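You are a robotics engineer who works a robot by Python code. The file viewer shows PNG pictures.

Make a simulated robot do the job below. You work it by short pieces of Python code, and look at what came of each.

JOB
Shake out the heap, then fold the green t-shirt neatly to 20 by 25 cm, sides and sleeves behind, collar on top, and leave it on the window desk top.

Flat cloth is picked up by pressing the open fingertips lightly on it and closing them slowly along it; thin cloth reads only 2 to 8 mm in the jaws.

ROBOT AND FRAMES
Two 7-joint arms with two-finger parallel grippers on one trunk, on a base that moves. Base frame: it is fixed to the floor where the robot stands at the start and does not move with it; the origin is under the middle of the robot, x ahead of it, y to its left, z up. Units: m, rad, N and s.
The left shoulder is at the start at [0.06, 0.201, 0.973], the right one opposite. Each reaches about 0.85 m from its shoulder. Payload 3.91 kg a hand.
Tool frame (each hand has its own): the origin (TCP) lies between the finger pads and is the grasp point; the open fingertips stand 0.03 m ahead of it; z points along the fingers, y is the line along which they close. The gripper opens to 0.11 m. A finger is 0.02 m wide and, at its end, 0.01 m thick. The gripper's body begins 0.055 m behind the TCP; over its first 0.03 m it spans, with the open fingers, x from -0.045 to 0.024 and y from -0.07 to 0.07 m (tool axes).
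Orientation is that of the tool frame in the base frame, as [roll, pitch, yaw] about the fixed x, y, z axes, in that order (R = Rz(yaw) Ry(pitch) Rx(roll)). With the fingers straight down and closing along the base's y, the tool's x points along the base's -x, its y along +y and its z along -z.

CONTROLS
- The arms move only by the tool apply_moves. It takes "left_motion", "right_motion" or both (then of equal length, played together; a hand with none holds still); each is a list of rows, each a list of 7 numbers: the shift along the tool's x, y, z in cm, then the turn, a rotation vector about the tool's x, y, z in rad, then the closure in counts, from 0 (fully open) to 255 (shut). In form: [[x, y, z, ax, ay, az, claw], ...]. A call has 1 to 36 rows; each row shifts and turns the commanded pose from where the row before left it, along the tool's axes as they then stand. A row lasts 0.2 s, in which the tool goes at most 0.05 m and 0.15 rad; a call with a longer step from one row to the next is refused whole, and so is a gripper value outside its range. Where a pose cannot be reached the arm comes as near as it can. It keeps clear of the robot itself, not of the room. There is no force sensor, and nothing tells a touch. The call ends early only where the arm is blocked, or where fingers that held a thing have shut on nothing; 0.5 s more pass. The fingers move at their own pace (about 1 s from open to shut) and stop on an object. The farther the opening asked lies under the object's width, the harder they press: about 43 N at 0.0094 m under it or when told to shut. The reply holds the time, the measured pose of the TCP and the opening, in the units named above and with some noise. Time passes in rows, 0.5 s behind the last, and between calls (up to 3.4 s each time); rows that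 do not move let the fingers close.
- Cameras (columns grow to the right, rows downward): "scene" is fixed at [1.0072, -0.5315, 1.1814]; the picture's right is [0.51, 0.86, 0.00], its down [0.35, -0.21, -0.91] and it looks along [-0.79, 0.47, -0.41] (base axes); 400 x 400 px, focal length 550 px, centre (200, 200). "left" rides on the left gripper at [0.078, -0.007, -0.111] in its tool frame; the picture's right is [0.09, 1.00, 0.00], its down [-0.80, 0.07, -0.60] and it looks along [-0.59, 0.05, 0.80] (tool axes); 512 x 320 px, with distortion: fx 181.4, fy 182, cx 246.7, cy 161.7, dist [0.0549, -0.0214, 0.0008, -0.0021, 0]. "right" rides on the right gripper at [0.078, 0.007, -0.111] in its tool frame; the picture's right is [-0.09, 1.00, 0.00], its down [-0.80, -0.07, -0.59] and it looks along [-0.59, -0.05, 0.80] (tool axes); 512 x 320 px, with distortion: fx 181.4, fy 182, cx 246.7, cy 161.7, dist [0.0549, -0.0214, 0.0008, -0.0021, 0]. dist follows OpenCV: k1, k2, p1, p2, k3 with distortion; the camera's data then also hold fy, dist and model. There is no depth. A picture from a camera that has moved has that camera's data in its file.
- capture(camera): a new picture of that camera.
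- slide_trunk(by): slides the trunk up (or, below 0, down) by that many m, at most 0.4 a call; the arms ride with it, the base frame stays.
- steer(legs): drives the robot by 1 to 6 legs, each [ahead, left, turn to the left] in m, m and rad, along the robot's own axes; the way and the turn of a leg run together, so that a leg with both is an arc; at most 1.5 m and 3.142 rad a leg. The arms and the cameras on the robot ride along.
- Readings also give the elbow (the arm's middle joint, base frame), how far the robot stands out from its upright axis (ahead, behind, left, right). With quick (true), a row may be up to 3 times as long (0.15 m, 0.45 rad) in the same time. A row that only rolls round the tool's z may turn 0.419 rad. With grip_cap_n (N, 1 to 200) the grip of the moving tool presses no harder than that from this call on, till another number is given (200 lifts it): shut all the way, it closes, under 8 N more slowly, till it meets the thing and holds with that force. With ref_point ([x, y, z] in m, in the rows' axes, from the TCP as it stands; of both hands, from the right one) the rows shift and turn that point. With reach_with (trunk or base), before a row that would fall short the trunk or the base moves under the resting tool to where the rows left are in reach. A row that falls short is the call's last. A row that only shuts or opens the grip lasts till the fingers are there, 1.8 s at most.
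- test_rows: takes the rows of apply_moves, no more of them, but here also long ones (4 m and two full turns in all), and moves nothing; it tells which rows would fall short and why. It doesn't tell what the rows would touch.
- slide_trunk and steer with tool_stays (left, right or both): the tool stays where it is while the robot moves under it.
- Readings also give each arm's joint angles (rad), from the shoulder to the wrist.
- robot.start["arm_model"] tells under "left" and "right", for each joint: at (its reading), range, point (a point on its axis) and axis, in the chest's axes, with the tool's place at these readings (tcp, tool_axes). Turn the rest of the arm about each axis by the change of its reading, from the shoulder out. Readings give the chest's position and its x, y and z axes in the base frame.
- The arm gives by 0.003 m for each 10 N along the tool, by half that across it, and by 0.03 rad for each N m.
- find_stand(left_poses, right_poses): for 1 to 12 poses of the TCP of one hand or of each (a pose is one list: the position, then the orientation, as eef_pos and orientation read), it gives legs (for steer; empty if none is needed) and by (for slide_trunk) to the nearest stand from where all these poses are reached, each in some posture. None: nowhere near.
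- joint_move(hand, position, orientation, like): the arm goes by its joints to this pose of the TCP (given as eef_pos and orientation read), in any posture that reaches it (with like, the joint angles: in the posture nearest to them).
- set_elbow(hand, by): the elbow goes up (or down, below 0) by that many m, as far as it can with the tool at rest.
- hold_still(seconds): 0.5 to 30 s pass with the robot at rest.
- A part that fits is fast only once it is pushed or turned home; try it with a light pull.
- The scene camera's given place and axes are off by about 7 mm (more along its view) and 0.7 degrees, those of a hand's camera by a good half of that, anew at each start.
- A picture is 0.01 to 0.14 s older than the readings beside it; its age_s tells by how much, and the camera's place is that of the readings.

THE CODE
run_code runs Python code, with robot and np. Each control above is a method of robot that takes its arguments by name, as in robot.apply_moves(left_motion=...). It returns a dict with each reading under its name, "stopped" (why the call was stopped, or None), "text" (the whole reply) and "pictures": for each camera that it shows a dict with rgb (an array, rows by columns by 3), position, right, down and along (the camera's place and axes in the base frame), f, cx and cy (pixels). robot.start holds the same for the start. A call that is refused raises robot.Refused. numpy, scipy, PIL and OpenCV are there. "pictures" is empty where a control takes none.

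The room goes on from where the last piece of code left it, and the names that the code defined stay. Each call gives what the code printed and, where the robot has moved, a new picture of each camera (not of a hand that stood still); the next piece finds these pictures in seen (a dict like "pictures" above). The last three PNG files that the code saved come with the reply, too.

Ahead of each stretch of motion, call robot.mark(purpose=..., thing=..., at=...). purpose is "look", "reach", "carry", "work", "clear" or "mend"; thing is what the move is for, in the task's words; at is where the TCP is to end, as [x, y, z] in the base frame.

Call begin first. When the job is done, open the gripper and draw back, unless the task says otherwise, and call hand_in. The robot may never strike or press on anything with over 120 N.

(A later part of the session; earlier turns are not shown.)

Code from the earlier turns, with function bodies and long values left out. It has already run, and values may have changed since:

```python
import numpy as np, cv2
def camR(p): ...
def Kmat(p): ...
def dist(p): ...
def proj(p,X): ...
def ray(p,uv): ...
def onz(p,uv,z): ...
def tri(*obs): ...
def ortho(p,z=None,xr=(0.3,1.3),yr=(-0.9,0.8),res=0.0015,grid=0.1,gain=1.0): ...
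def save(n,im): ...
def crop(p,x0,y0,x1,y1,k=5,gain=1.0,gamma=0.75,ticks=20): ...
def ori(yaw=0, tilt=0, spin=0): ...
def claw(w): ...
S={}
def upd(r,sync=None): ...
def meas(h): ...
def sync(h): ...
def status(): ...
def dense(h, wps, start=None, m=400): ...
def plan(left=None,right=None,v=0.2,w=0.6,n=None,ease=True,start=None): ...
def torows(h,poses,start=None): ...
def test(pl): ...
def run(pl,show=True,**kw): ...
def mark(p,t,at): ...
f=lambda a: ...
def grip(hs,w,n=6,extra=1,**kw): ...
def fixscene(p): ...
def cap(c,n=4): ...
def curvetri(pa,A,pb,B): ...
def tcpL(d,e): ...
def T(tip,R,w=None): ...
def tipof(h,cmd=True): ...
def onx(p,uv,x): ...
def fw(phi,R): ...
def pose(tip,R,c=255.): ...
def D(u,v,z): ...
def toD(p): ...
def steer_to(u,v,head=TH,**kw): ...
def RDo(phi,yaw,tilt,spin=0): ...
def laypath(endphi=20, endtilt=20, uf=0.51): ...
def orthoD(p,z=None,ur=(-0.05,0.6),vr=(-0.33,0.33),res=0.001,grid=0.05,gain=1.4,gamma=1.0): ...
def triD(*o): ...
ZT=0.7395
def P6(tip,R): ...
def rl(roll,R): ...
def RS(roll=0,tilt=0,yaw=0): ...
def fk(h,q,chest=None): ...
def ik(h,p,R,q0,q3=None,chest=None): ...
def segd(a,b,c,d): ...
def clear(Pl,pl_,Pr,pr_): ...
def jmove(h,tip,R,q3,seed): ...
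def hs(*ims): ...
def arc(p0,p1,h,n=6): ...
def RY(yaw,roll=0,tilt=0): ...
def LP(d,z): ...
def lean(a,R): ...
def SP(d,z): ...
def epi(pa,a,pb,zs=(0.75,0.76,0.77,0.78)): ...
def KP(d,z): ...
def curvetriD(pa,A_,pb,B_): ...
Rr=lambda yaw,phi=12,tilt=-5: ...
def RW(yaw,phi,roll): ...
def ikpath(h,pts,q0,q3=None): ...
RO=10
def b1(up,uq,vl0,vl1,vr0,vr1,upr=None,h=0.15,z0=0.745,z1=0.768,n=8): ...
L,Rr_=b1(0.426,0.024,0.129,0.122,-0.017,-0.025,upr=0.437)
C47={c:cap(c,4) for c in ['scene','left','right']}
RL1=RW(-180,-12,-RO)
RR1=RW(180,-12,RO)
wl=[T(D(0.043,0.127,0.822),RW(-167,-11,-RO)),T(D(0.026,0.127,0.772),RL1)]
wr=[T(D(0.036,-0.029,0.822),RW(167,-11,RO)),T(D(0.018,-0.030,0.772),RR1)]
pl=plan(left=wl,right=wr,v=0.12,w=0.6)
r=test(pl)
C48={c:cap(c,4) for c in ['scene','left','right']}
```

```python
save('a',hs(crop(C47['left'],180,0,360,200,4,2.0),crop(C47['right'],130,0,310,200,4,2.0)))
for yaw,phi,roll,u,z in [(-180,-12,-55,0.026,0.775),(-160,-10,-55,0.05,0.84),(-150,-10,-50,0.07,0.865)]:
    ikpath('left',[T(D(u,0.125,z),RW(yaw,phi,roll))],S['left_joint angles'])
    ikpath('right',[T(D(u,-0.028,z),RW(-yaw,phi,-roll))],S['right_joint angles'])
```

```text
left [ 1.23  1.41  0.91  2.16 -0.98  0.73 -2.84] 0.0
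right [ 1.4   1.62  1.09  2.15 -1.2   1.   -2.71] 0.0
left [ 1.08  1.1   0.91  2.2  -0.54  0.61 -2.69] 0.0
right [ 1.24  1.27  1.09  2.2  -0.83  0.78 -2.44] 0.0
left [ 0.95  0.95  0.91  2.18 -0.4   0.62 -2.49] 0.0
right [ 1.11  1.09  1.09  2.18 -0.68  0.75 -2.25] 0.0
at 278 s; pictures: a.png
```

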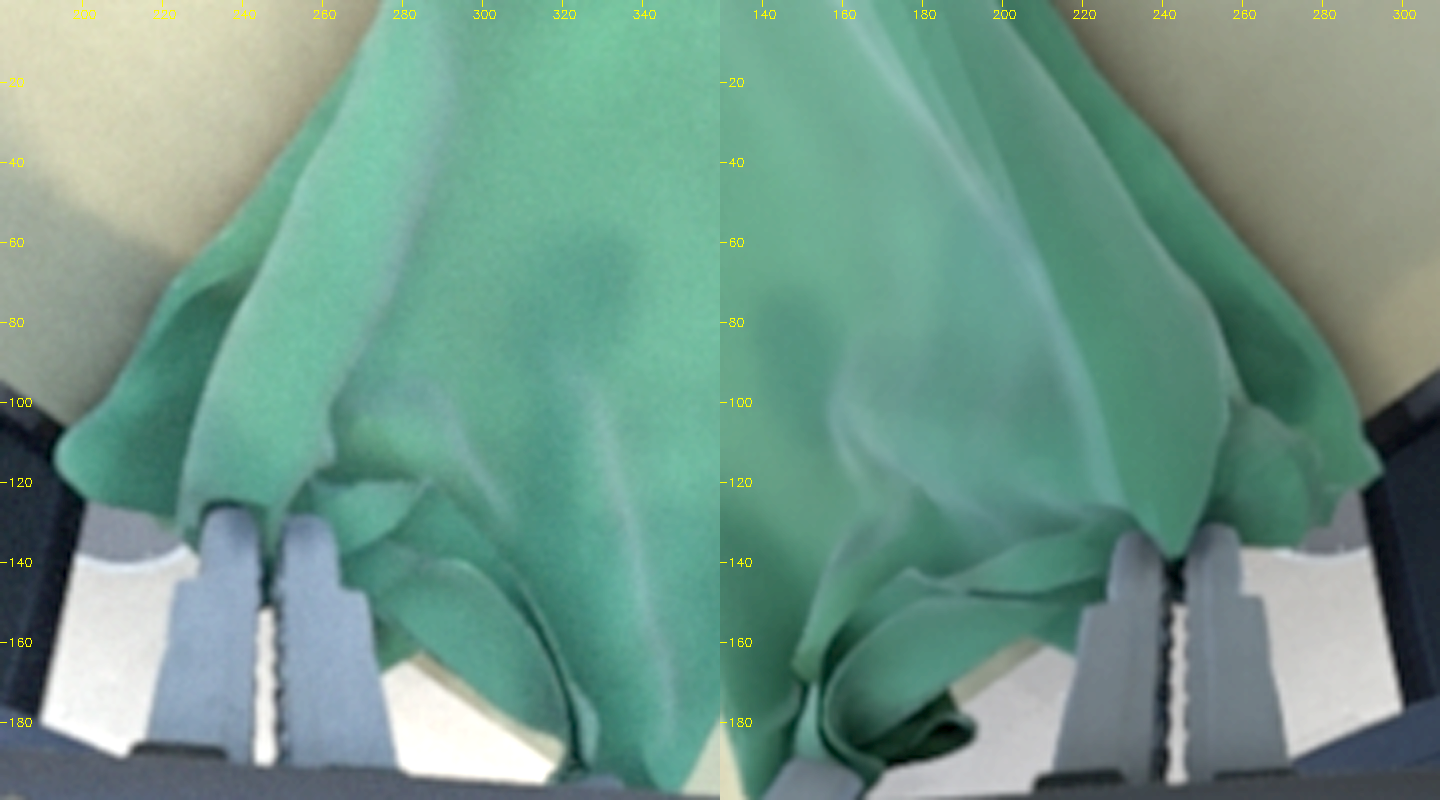

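```python
wl=[T(D(0.050,0.120,0.832),RW(-176,-11,-32)),T(D(0.042,0.110,0.815),RW(-175,-10,-54)),T(D(0.030,0.111,0.780),RW(-176,-10,-55)),T(D(0.027,0.125,0.768),RW(-176,-10,-55))]
wr=[T(D(0.042,-0.020,0.832),RW(176,-11,32)),T(D(0.034,-0.006,0.815),RW(178,-10,54)),T(D(0.022,-0.008,0.780),RW(180,-10,55)),T(D(0.019,-0.027,0.768),RW(180,-10,55))]
pl=plan(left=wl,right=wr,v=0.1,w=0.55)
r=test(pl)
# lowest housing corner
for h,w in(('left',wl),('right',wr)):
    p,R,_=w[-1]; print(min((p+R.apply([x,y,z]))[2] for x in(-0.045,0.024) for y in(-0.07,0.07) for z in(-0.055,-0.085)))
if 'every row' in r['text']:
    mark('mend','tuck the side flaps under the hem half of the green t-shirt',wr[-1][0])
    run(plan(left=wl[:2],right=wr[:2],v=0.1,w=0.55))
    C49={c:cap(c,4) for c in ['scene','left','right']}
    save('a',crop(C49['scene'],150,180,400,400,5,1.4))
    save('b',hs(crop(C49['left'],120,0,460,220,2,1.7),crop(C49['right'],40,0,380,220,2,1.7)))
```

```text
every row is in reach
0.7555427177993262
0.7562822591539774
left [0.472  0.0149 0.8317] cmd-meas [-0.0002  0.0011  0.0007] dR 0.004 open 0.0031 q [1.243, 1.482, 1.117, 2.215, -1.145, 0.841, -2.471]
right [ 0.471  -0.1477  0.8312] cmd-meas [ 0.0006 -0.0003  0.0012] dR 0.004 open 0.0035 q [1.368, 1.703, 1.251, 2.244, -1.321, 1.086, -2.419]
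t 280.4 stopped None base [0.1877, -0.0827, 0.054] chest [0.1884, -0.0791, 1.0677]
at 280 s; pictures: scene, right, left, a.png, b.png
```

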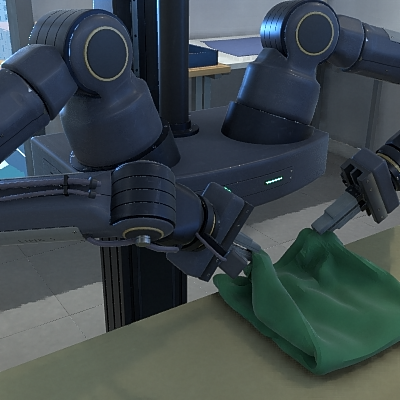

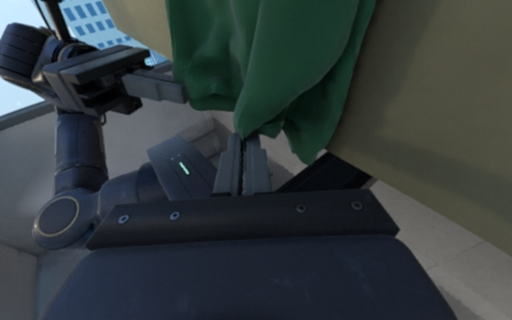

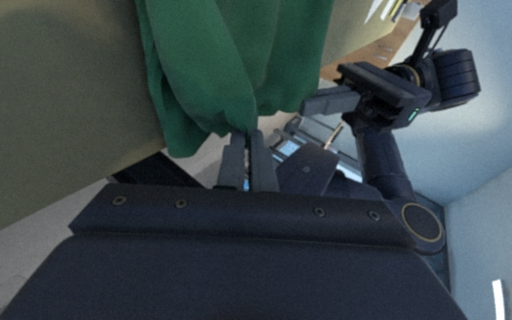

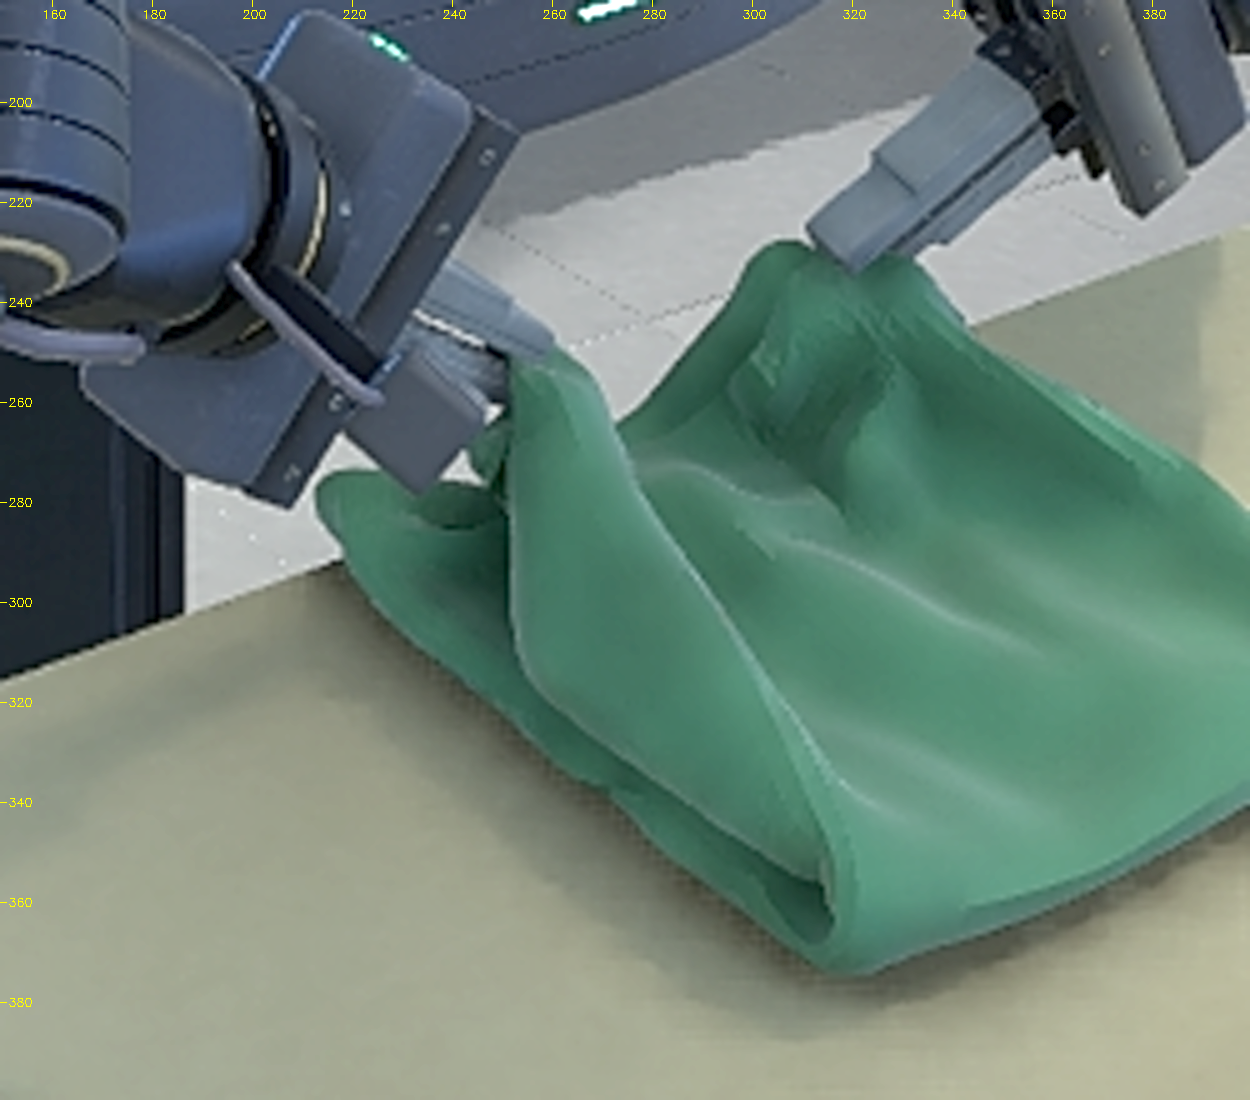

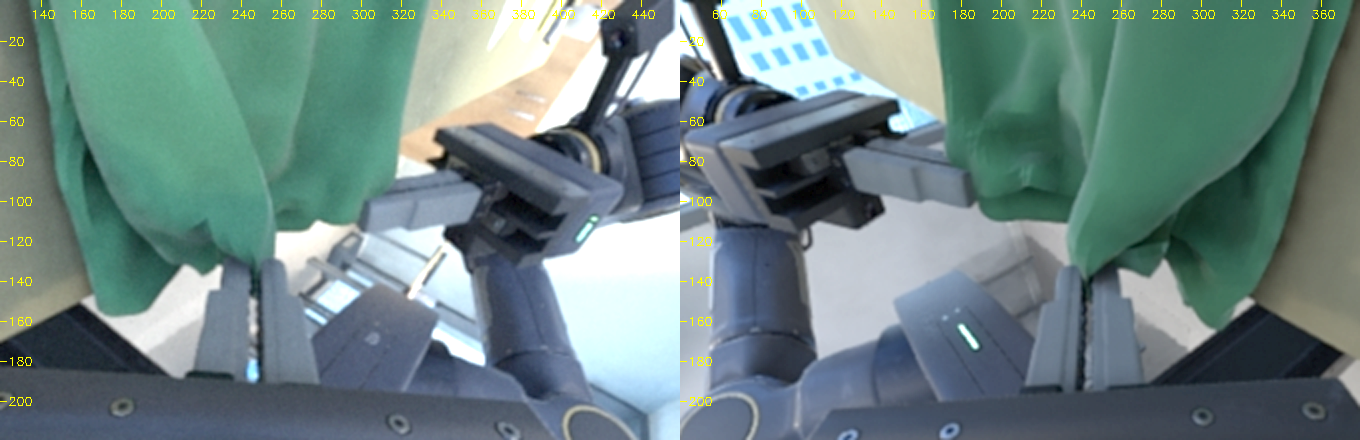

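```python
curvetriD(C49['scene'],[(252,295),(254,311),(262,321),(280,337)],C49['right'],[(250,130),(262,112),(285,92),(320,66),(338,40),(348,10),(350,0)])
print('ridge'); curvetriD(C49['scene'],[(272,262),(278,278),(290,295),(302,315)],C49['right'],[(236,125),(238,105),(246,80),(252,40),(259,0)])
save('a',hs(crop(C49['left'],130,0,320,170,4,2.0),crop(C49['right'],200,0,390,170,4,2.0)))
```

```text
(252, 295) [ 0.1111 -0.0677  0.8051] [337.  41.] 3.9
(254, 311) [ 0.0977 -0.0482  0.7682] [336.  43.] 14.4
(262, 321) [ 0.09   -0.0291  0.7393] [337.  41.] 6.9
(280, 337) [0.0055 0.0831 0.6105] [314.  71.] 0.0
ridge
(272, 262) [ 0.0729 -0.0049  0.8131] [241.  95.] 0.0
(278, 278) [ 0.112  -0.0284  0.8162] [253.  35.] 0.1
(290, 295) [ 0.122  -0.0133  0.7945] [259.   0.] 11.3
(302, 315) [0.1182 0.0189 0.7579] [259.   0.] 31.5
at 280 s; pictures: a.png
```

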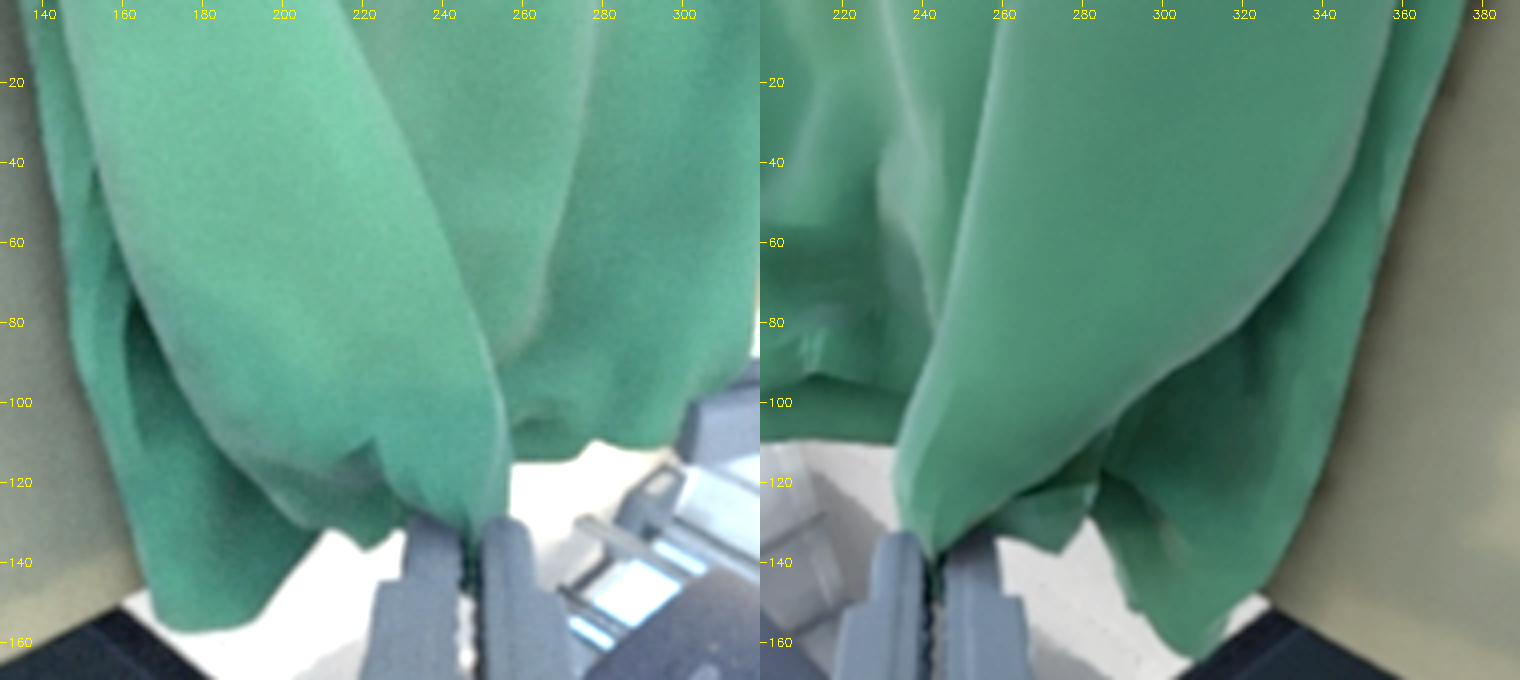

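```python
RLs=RW(-176,-10,-55); RRs=RW(180,-10,55)
wl=[T(D(0.062,0.082,0.842),RLs),T(D(0.045,0.082,0.795),RLs),T(D(0.031,0.108,0.774),RLs),T(D(0.027,0.126,0.768),RLs)]
wr=[T(D(0.054,0.022,0.842),RRs),T(D(0.037,0.022,0.795),RRs),T(D(0.023,-0.007,0.774),RRs),T(D(0.019,-0.028,0.768),RRs)]
pl=plan(left=wl,right=wr,v=0.08,w=0.55)
r=test(pl)
if 'every row' in r['text']:
    run(pl)
    C50={c:cap(c,4) for c in ['scene','left','right']}
    save('a',crop(C50['scene'],150,200,400,400,5,1.4))
    save('b',hs(crop(C50['left'],120,0,460,220,2,1.7),crop(C50['right'],40,0,380,220,2,1.7)))
    save('c',hs(orthoD(C50['left'],z=ZT+0.01,ur=(-0.1,0.3),vr=(-0.15,0.25),res=0.0006),orthoD(C50['right'],z=ZT+0.01,ur=(-0.1,0.3),vr=(-0.15,0.25),res=0.0006)))
```

```text
every row is in reach
left [0.4561 0.0309 0.7849] cmd-meas [-0.      0.0007  0.    ] dR 0.004 open 0.0031 q [1.349, 1.555, 1.004, 2.162, -1.183, 0.852, -2.655]
right [ 0.457  -0.1702  0.7841] cmd-meas [ 0.0006 -0.0008  0.0008] dR 0.004 open 0.0031 q [1.51, 1.742, 1.131, 2.185, -1.34, 1.093, -2.66]
t 283.1 stopped None base [0.1877, -0.0827, 0.054] chest [0.1881, -0.079, 1.0676]
at 283 s; pictures: scene, right, left, a.png, b.png, c.png
```

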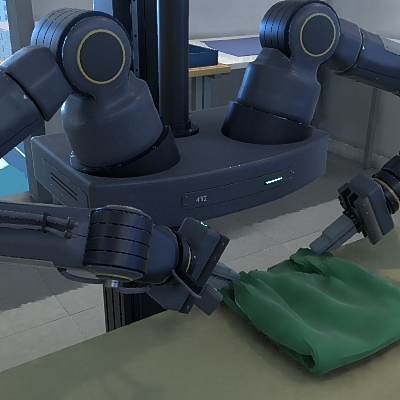

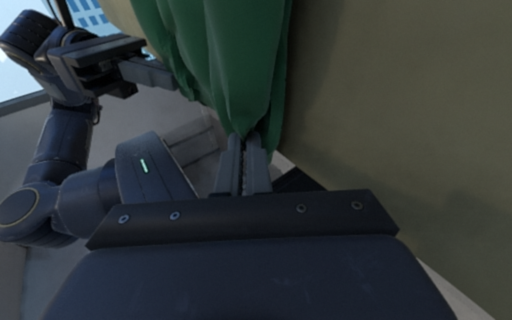

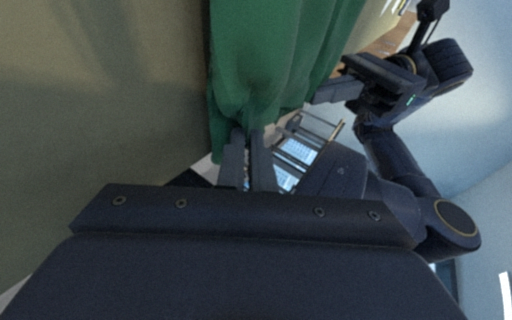

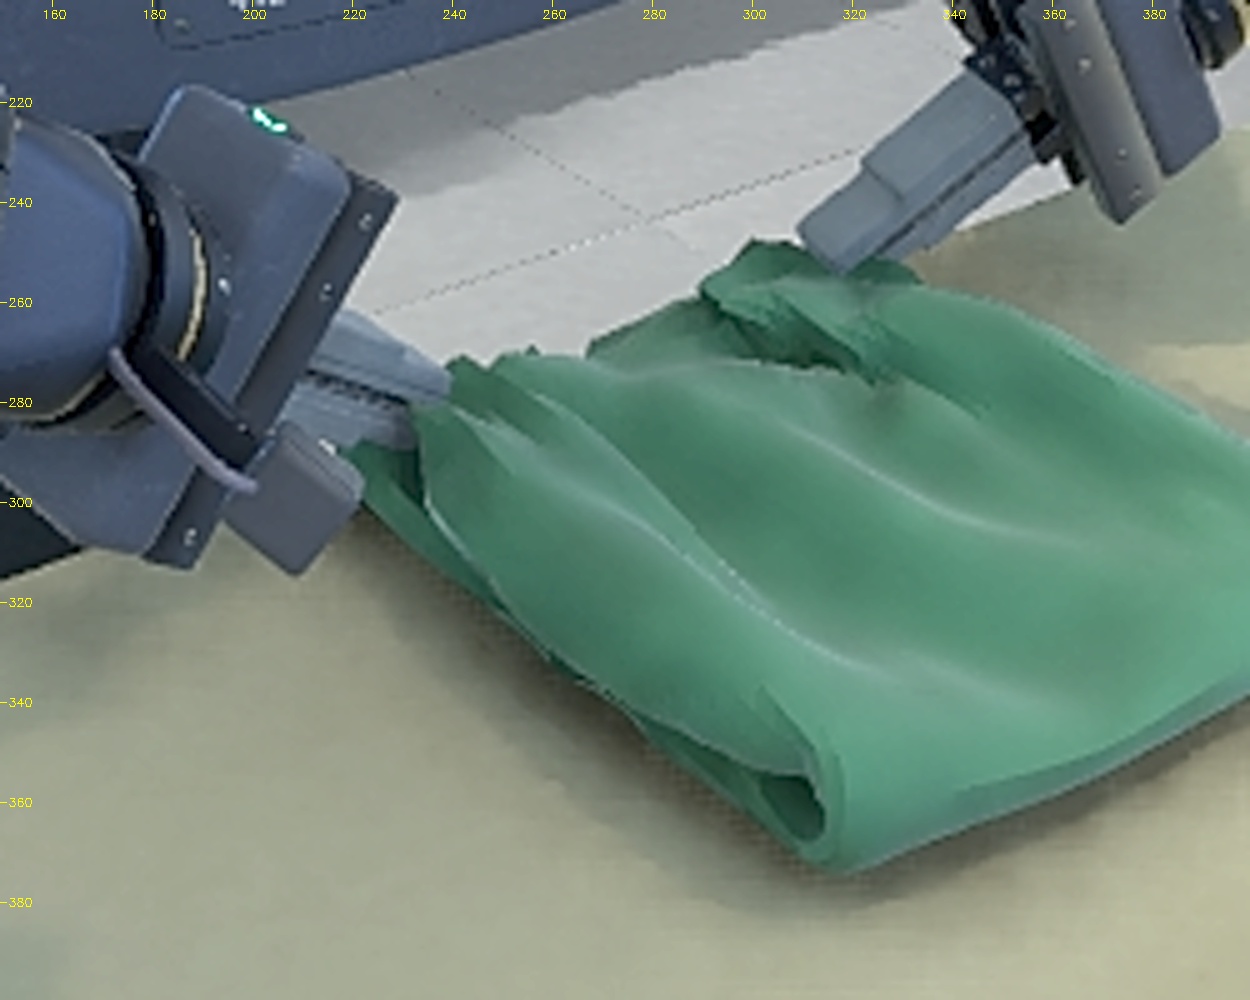

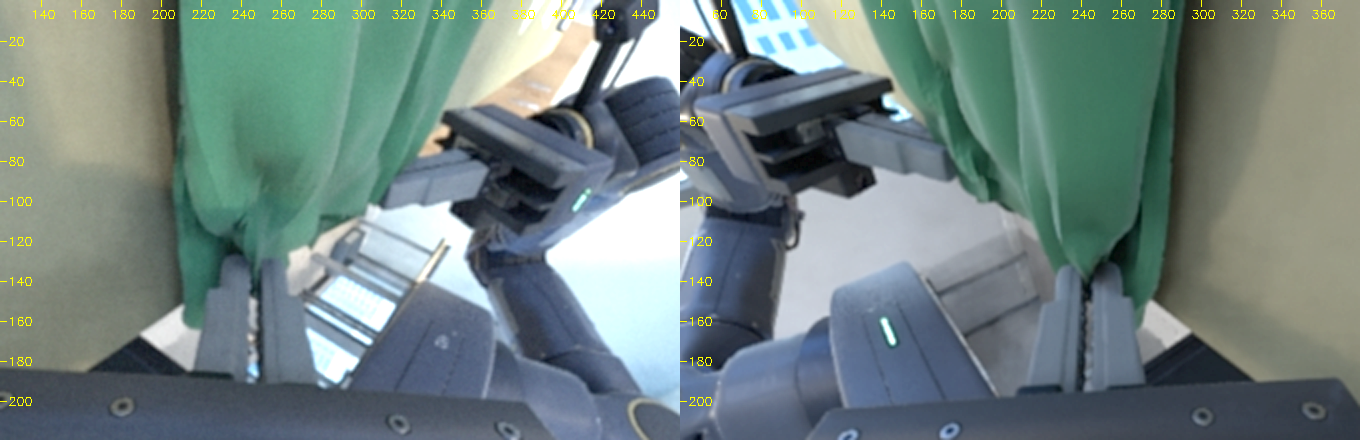

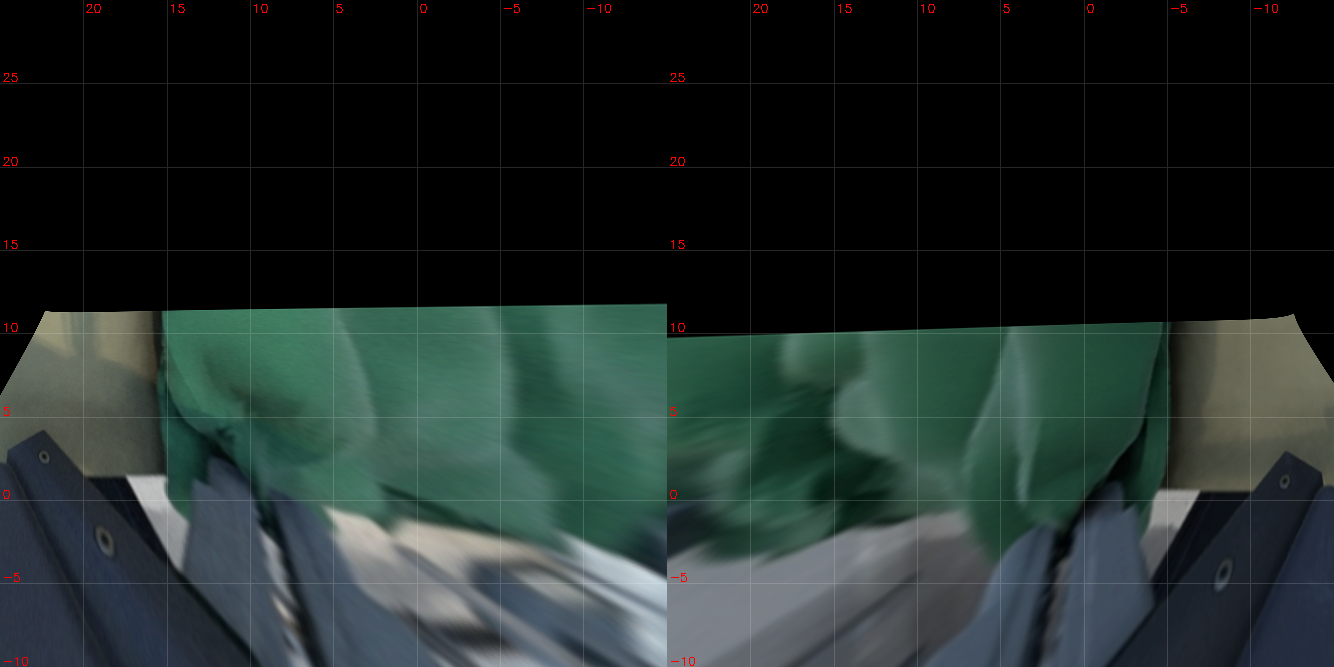

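```python
RL2=RW(-180,-6,-20); RR2=RW(180,-6,20)
wl=[T(D(0.027,0.132,0.771),RLs,0.014),T(D(0.027,0.160,0.776),RW(-177,-9,-48),0.022),T(D(0.028,0.158,0.792),RW(-179,-7,-30),0.04),T(D(0.028,0.143,0.792),RL2,0.048)]
wr=[T(D(0.019,-0.034,0.771),RRs,0.014),T(D(0.020,-0.062,0.776),RW(180,-9,48),0.022),T(D(0.023,-0.060,0.792),RW(180,-7,30),0.04),T(D(0.024,-0.045,0.792),RR2,0.048)]
r=test(plan(left=wl,right=wr,v=0.08,w=0.5))
if 'every row' in r['text']:
    mark('clear','hem of the green t-shirt',wr[1][0])
    run(plan(left=wl[:1],right=wr[:1],n=4,ease=False),show=False)
    mark('reach','shoulder corners of the green t-shirt, all layers',wr[-1][0])
    run(plan(left=wl[1:],right=wr[1:],v=0.08,w=0.5))
    C51={c:cap(c,4) for c in ['scene','left','right']}
    save('a',crop(C51['scene'],170,200,400,400,5,1.4))
    save('b',hs(crop(C51['left'],120,0,460,220,2,1.7),crop(C51['right'],40,0,380,220,2,1.7)))
    save('c',hs(orthoD(C51['left'],z=ZT+0.012,ur=(-0.06,0.15),vr=(-0.1,0.2),res=0.0005,grid=0.02,gain=1.8),orthoD(C51['right'],z=ZT+0.012,ur=(-0.06,0.15),vr=(-0.1,0.2),res=0.0005,grid=0.02,gain=1.8)))
```

```text
every row is in reach
left [0.4553 0.034  0.8197] cmd-meas [-0.0004  0.0005  0.0003] dR 0.004 open 0.0484 q [0.853, 1.199, 1.025, 2.382, -1.573, 0.948, -1.752]
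right [ 0.4603 -0.1734  0.8193] cmd-meas [ 0.0004 -0.0005  0.0007] dR 0.005 open 0.046 q [1.026, 1.443, 1.206, 2.407, -1.66, 1.253, -1.784]
t 286.8 stopped None base [0.1876, -0.0827, 0.054] chest [0.1888, -0.0791, 1.0673]
at 287 s; pictures: scene, right, left, a.png, b.png, c.png
```

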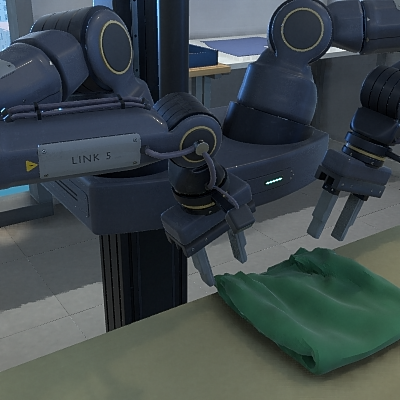

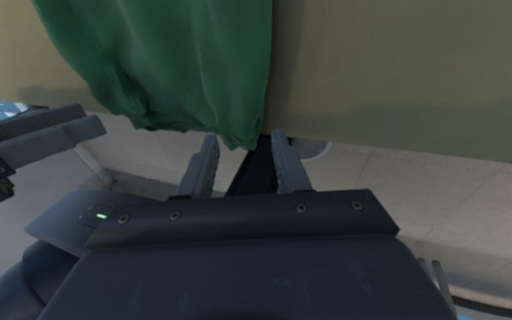

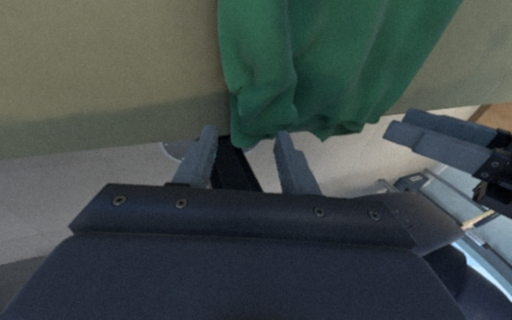

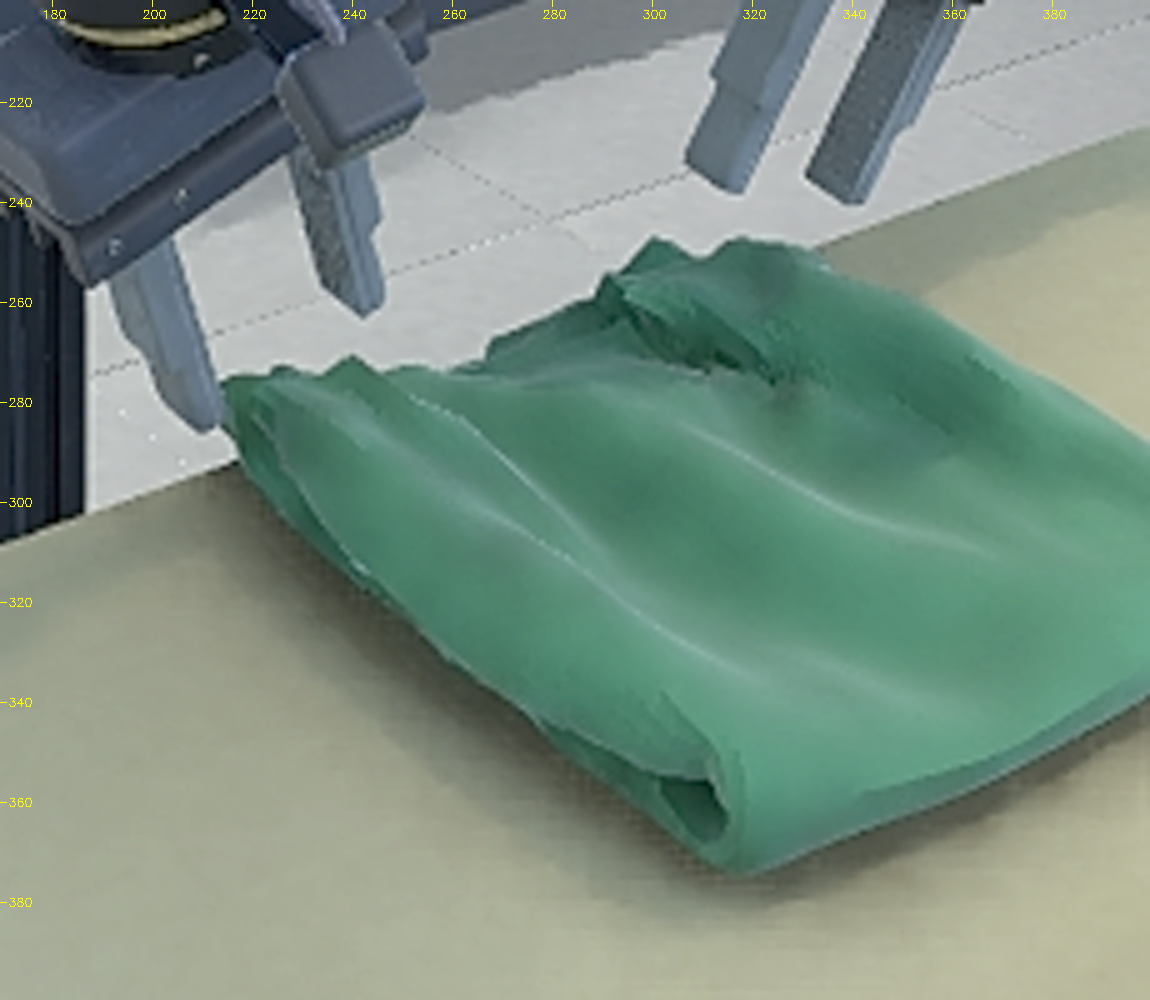

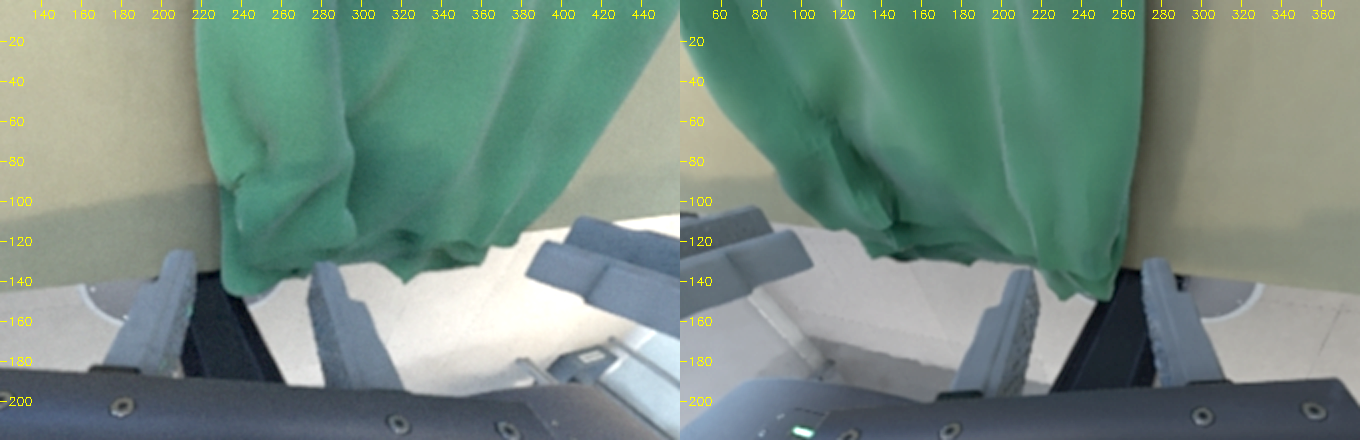

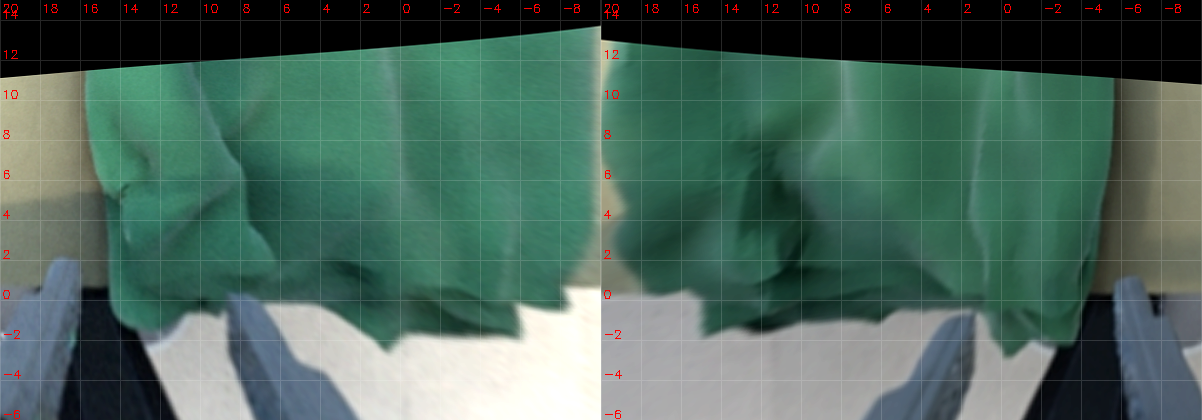

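```python
C51={c:cap(c,8) for c in ['scene','left','right']}
save('a',hs(crop(C51['left'],210,60,330,160,6,2.1),crop(C51['right'],180,60,300,160,6,2.1)))
save('b',crop(C51['scene'],205,235,350,310,9,1.7))
print(triD((C51['scene'],(318,247)),(C51['left'],(242,114))))
print(triD((C51['scene'],(291,255)),(C51['left'],(295,119))))
print(triD((C51['scene'],(240,271)),(C51['right'],(216,130))))
print(triD((C51['scene'],(225,273)),(C51['right'],(240,140))))
print(triD((C51['left'],(323,140)),(C51['right'],(231,150))))
```

```text
(array([0.0303, 0.1354, 0.7684]), [array([4. , 3.8]), array([3.7, 8.2])])
(array([0.0255, 0.0787, 0.7722]), [array([1.8, 2.3]), array([1.4, 3.9])])
(array([ 0.0104, -0.004 ,  0.7687]), [array([ 3. , -0.5]), array([3.8, 1.8])])
(array([ 0.0001, -0.0269,  0.7665]), [array([1.1, 0.3]), array([1.1, 1.1])])
(array([-0.0303, -0.0017,  0.746 ]), [array([0.2, 1.4]), array([ 0.2, -1.6])])
at 287 s; pictures: a.png, b.png
```

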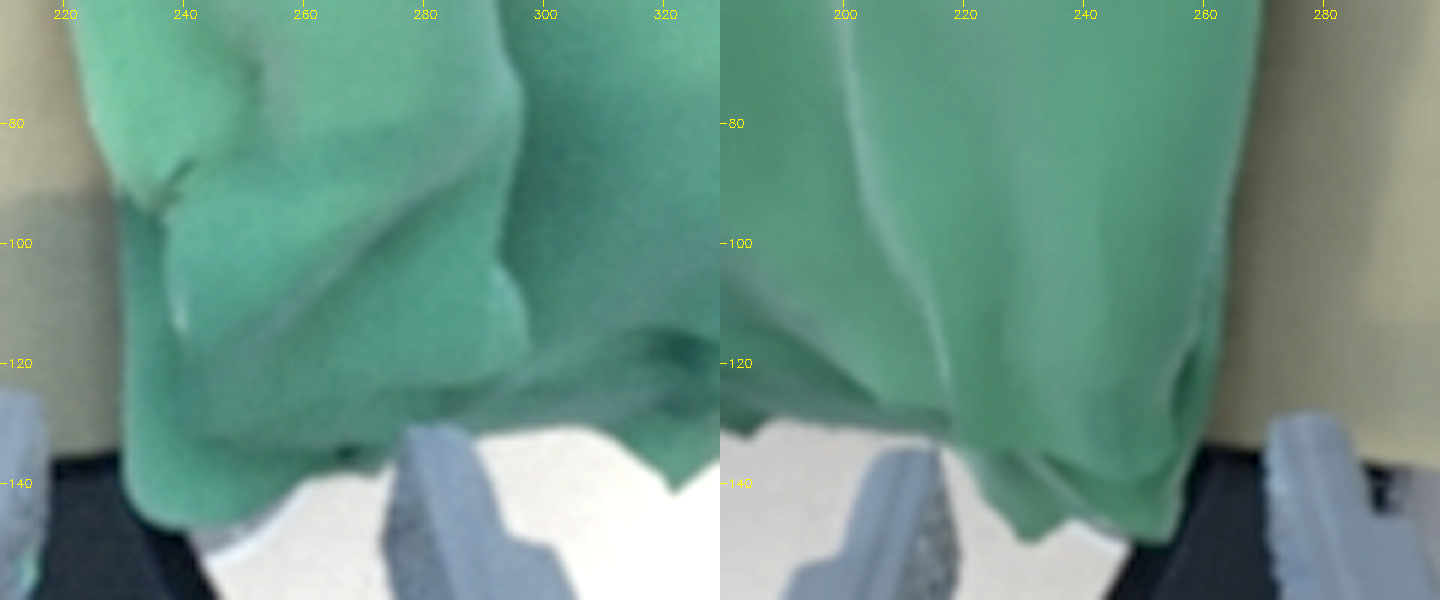

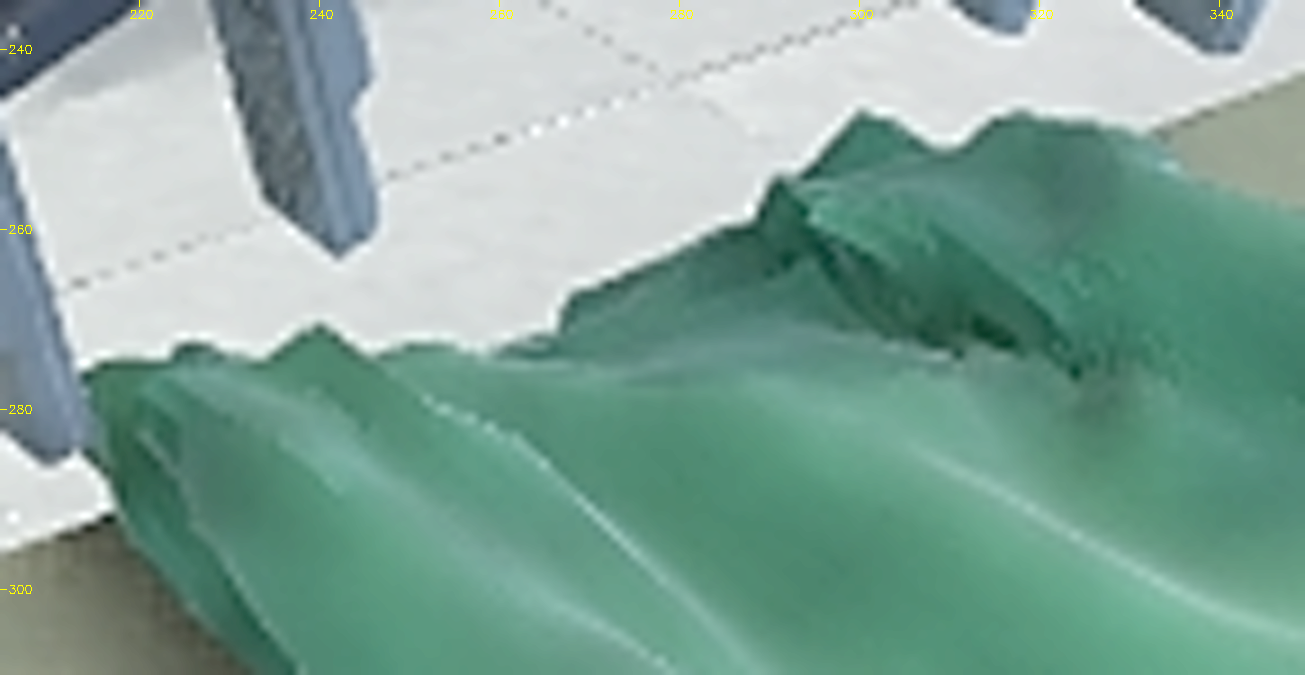

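```python
RL2=RW(-180,-5,-13); RR2=RW(180,-5,13)
al=T(D(0.037,0.137,0.768),RL2,0.044); ar=T(D(0.030,-0.038,0.768),RR2,0.044)
gl=T(D(0.038,0.133,0.7475),RL2,0.044); gr=T(D(0.031,-0.034,0.7475),RR2,0.044)
ml=T(D(0.038,0.126,0.7463),RL2,0.028); mr=T(D(0.031,-0.027,0.7463),RR2,0.028)
cl=T(D(0.038,0.117,0.7478),RL2,0.0); cr=T(D(0.031,-0.018,0.7478),RR2,0.0)
r=test(plan(left=[al,gl,ml,cl],right=[ar,gr,mr,cr],v=0.08))
if 'every row' in r['text']:
    mark('reach','shoulder corners of the green t-shirt, all layers',gr[0])
    run(plan(left=[al,gl],right=[ar,gr],v=0.07),show=False)
    Cx={c:cap(c,2) for c in ['left','right']}
    p1=plan(left=[ml],right=[mr],n=3,ease=False)
    p2=plan(left=[cl],right=[cr],n=5,ease=False,start={h:p1[h][-1] for h in p1})
    run({h:p1[h]+p2[h]+[p2[h][-1]] for h in p1})
    C52={c:cap(c,4) for c in ['scene','left','right']}
    save('a',crop(C52['scene'],170,200,400,400,5,1.4))
    save('b',np.vstack([hs(crop(Cx['left'],150,40,350,190,3,2),crop(Cx['right'],140,40,340,190,3,2)),hs(crop(C52['left'],150,40,350,190,3,2),crop(C52['right'],140,40,340,190,3,2))]))
```

```text
every row is in reach
left [0.4655 0.0051 0.7782] cmd-meas [ 0.0002  0.0004 -0.0013] dR 0.005 open 0.009 q [0.627, 1.326, 0.88, 2.295, -1.754, 1.014, -1.524]
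right [ 0.4654 -0.143   0.7776] cmd-meas [ 0.0003 -0.0001 -0.0007] dR 0.003 open 0.0078 q [0.824, 1.555, 1.052, 2.325, -1.843, 1.312, -1.592]
t 290.2 stopped None base [0.1877, -0.0827, 0.054] chest [0.1887, -0.079, 1.0666]
at 290 s; pictures: scene, right, left, a.png, b.png
```

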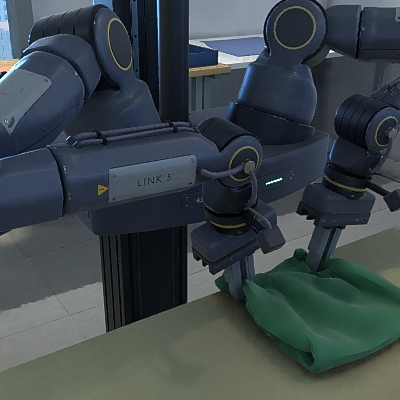

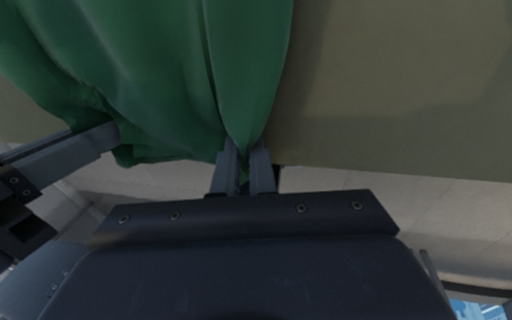

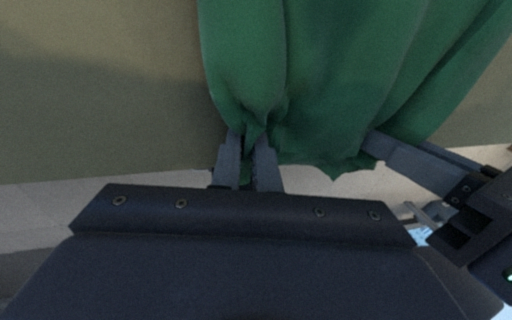

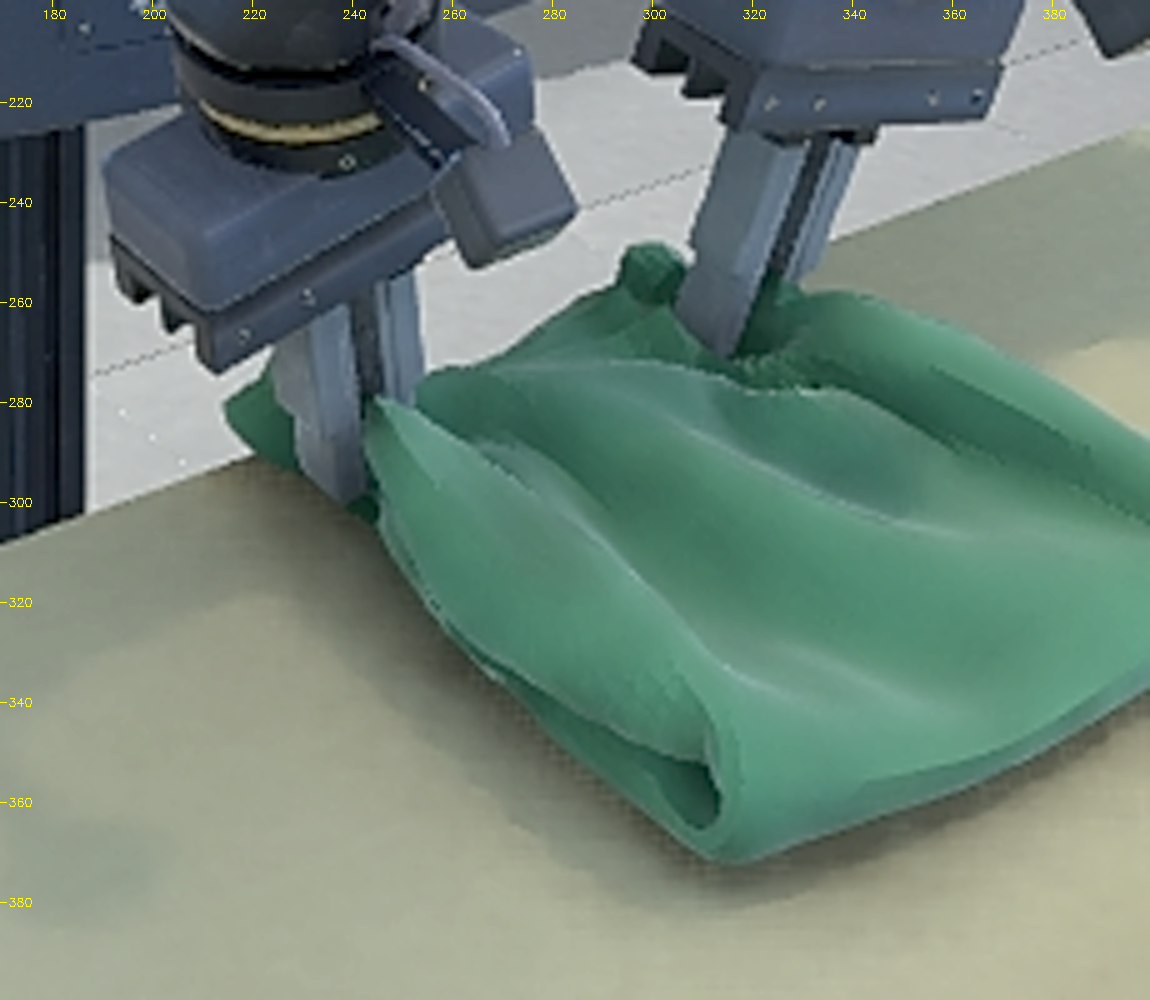

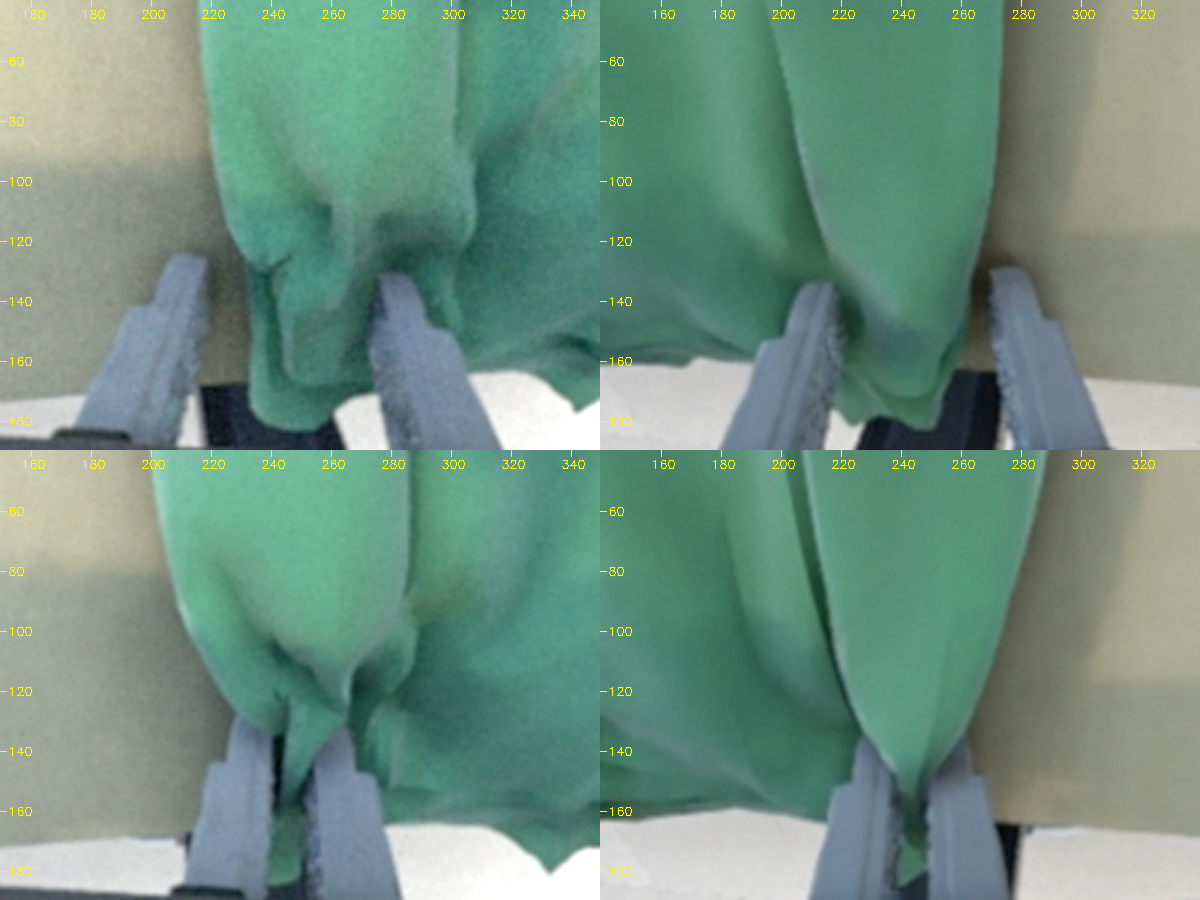

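```python
def b2(u,z,roll,spin,vc,sp=0.137,phi=None):
    a=np.radians(spin); d=0.0035*np.array([np.cos(a),-np.sin(a)])
    phi=-5*np.cos(a) if phi is None else phi
    return T(D(u+d[0],vc+sp/2,z+d[1]),RW(-180+spin,phi,-roll)),T(D(u-d[0],vc-sp/2,z-d[1]),RW(180-spin,phi,roll))
W=[b2(0.037,0.785,28,10,0.046,0.136),b2(0.046,0.84,46,38,0.035),b2(0.059,0.895,55,66,0.02),b2(0.078,0.935,55,88,0.012),
   b2(0.15,0.922,55,108,0.01),b2(0.221,0.879,55,132,0.01),b2(0.265,0.817,55,155,0.01),b2(0.279,0.768,55,174,0.01)]
WL=[w[0] for w in W]; WR=[w[1] for w in W]
r=test(plan(left=WL,right=WR,v=0.2,w=0.68))
if 'every row' in r['text']:
    mark('work','turn the folded green t-shirt over, collar on top',WR[-1][0])
    run(plan(left=WL[:4],right=WR[:4],v=0.14,w=0.68))
    C53={c:cap(c,4) for c in ['scene','left','right']}
    save('a',crop(C53['scene'],120,100,400,400,3.5,1.4))
    save('b',hs(crop(C53['left'],0,0,512,260,1.4,1.7),crop(C53['right'],0,0,512,260,1.4,1.7)))
```

```text
every row is in reach
left [ 0.5039 -0.0115  0.9486] cmd-meas [0.0003 0.0001 0.0001] dR 0.004 open 0.0074 q [1.086, 1.114, 1.328, 2.321, -0.897, 0.579, -0.812]
right [ 0.5124 -0.1964  0.9552] cmd-meas [ 0.0003 -0.0009  0.0005] dR 0.003 open 0.0074 q [1.41, 1.34, 1.613, 2.269, -0.911, 1.018, -0.909]
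t 293.7 stopped None base [0.1877, -0.0827, 0.054] chest [0.1886, -0.0792, 1.0661]
at 294 s; pictures: scene, right, left, a.png, b.png
```

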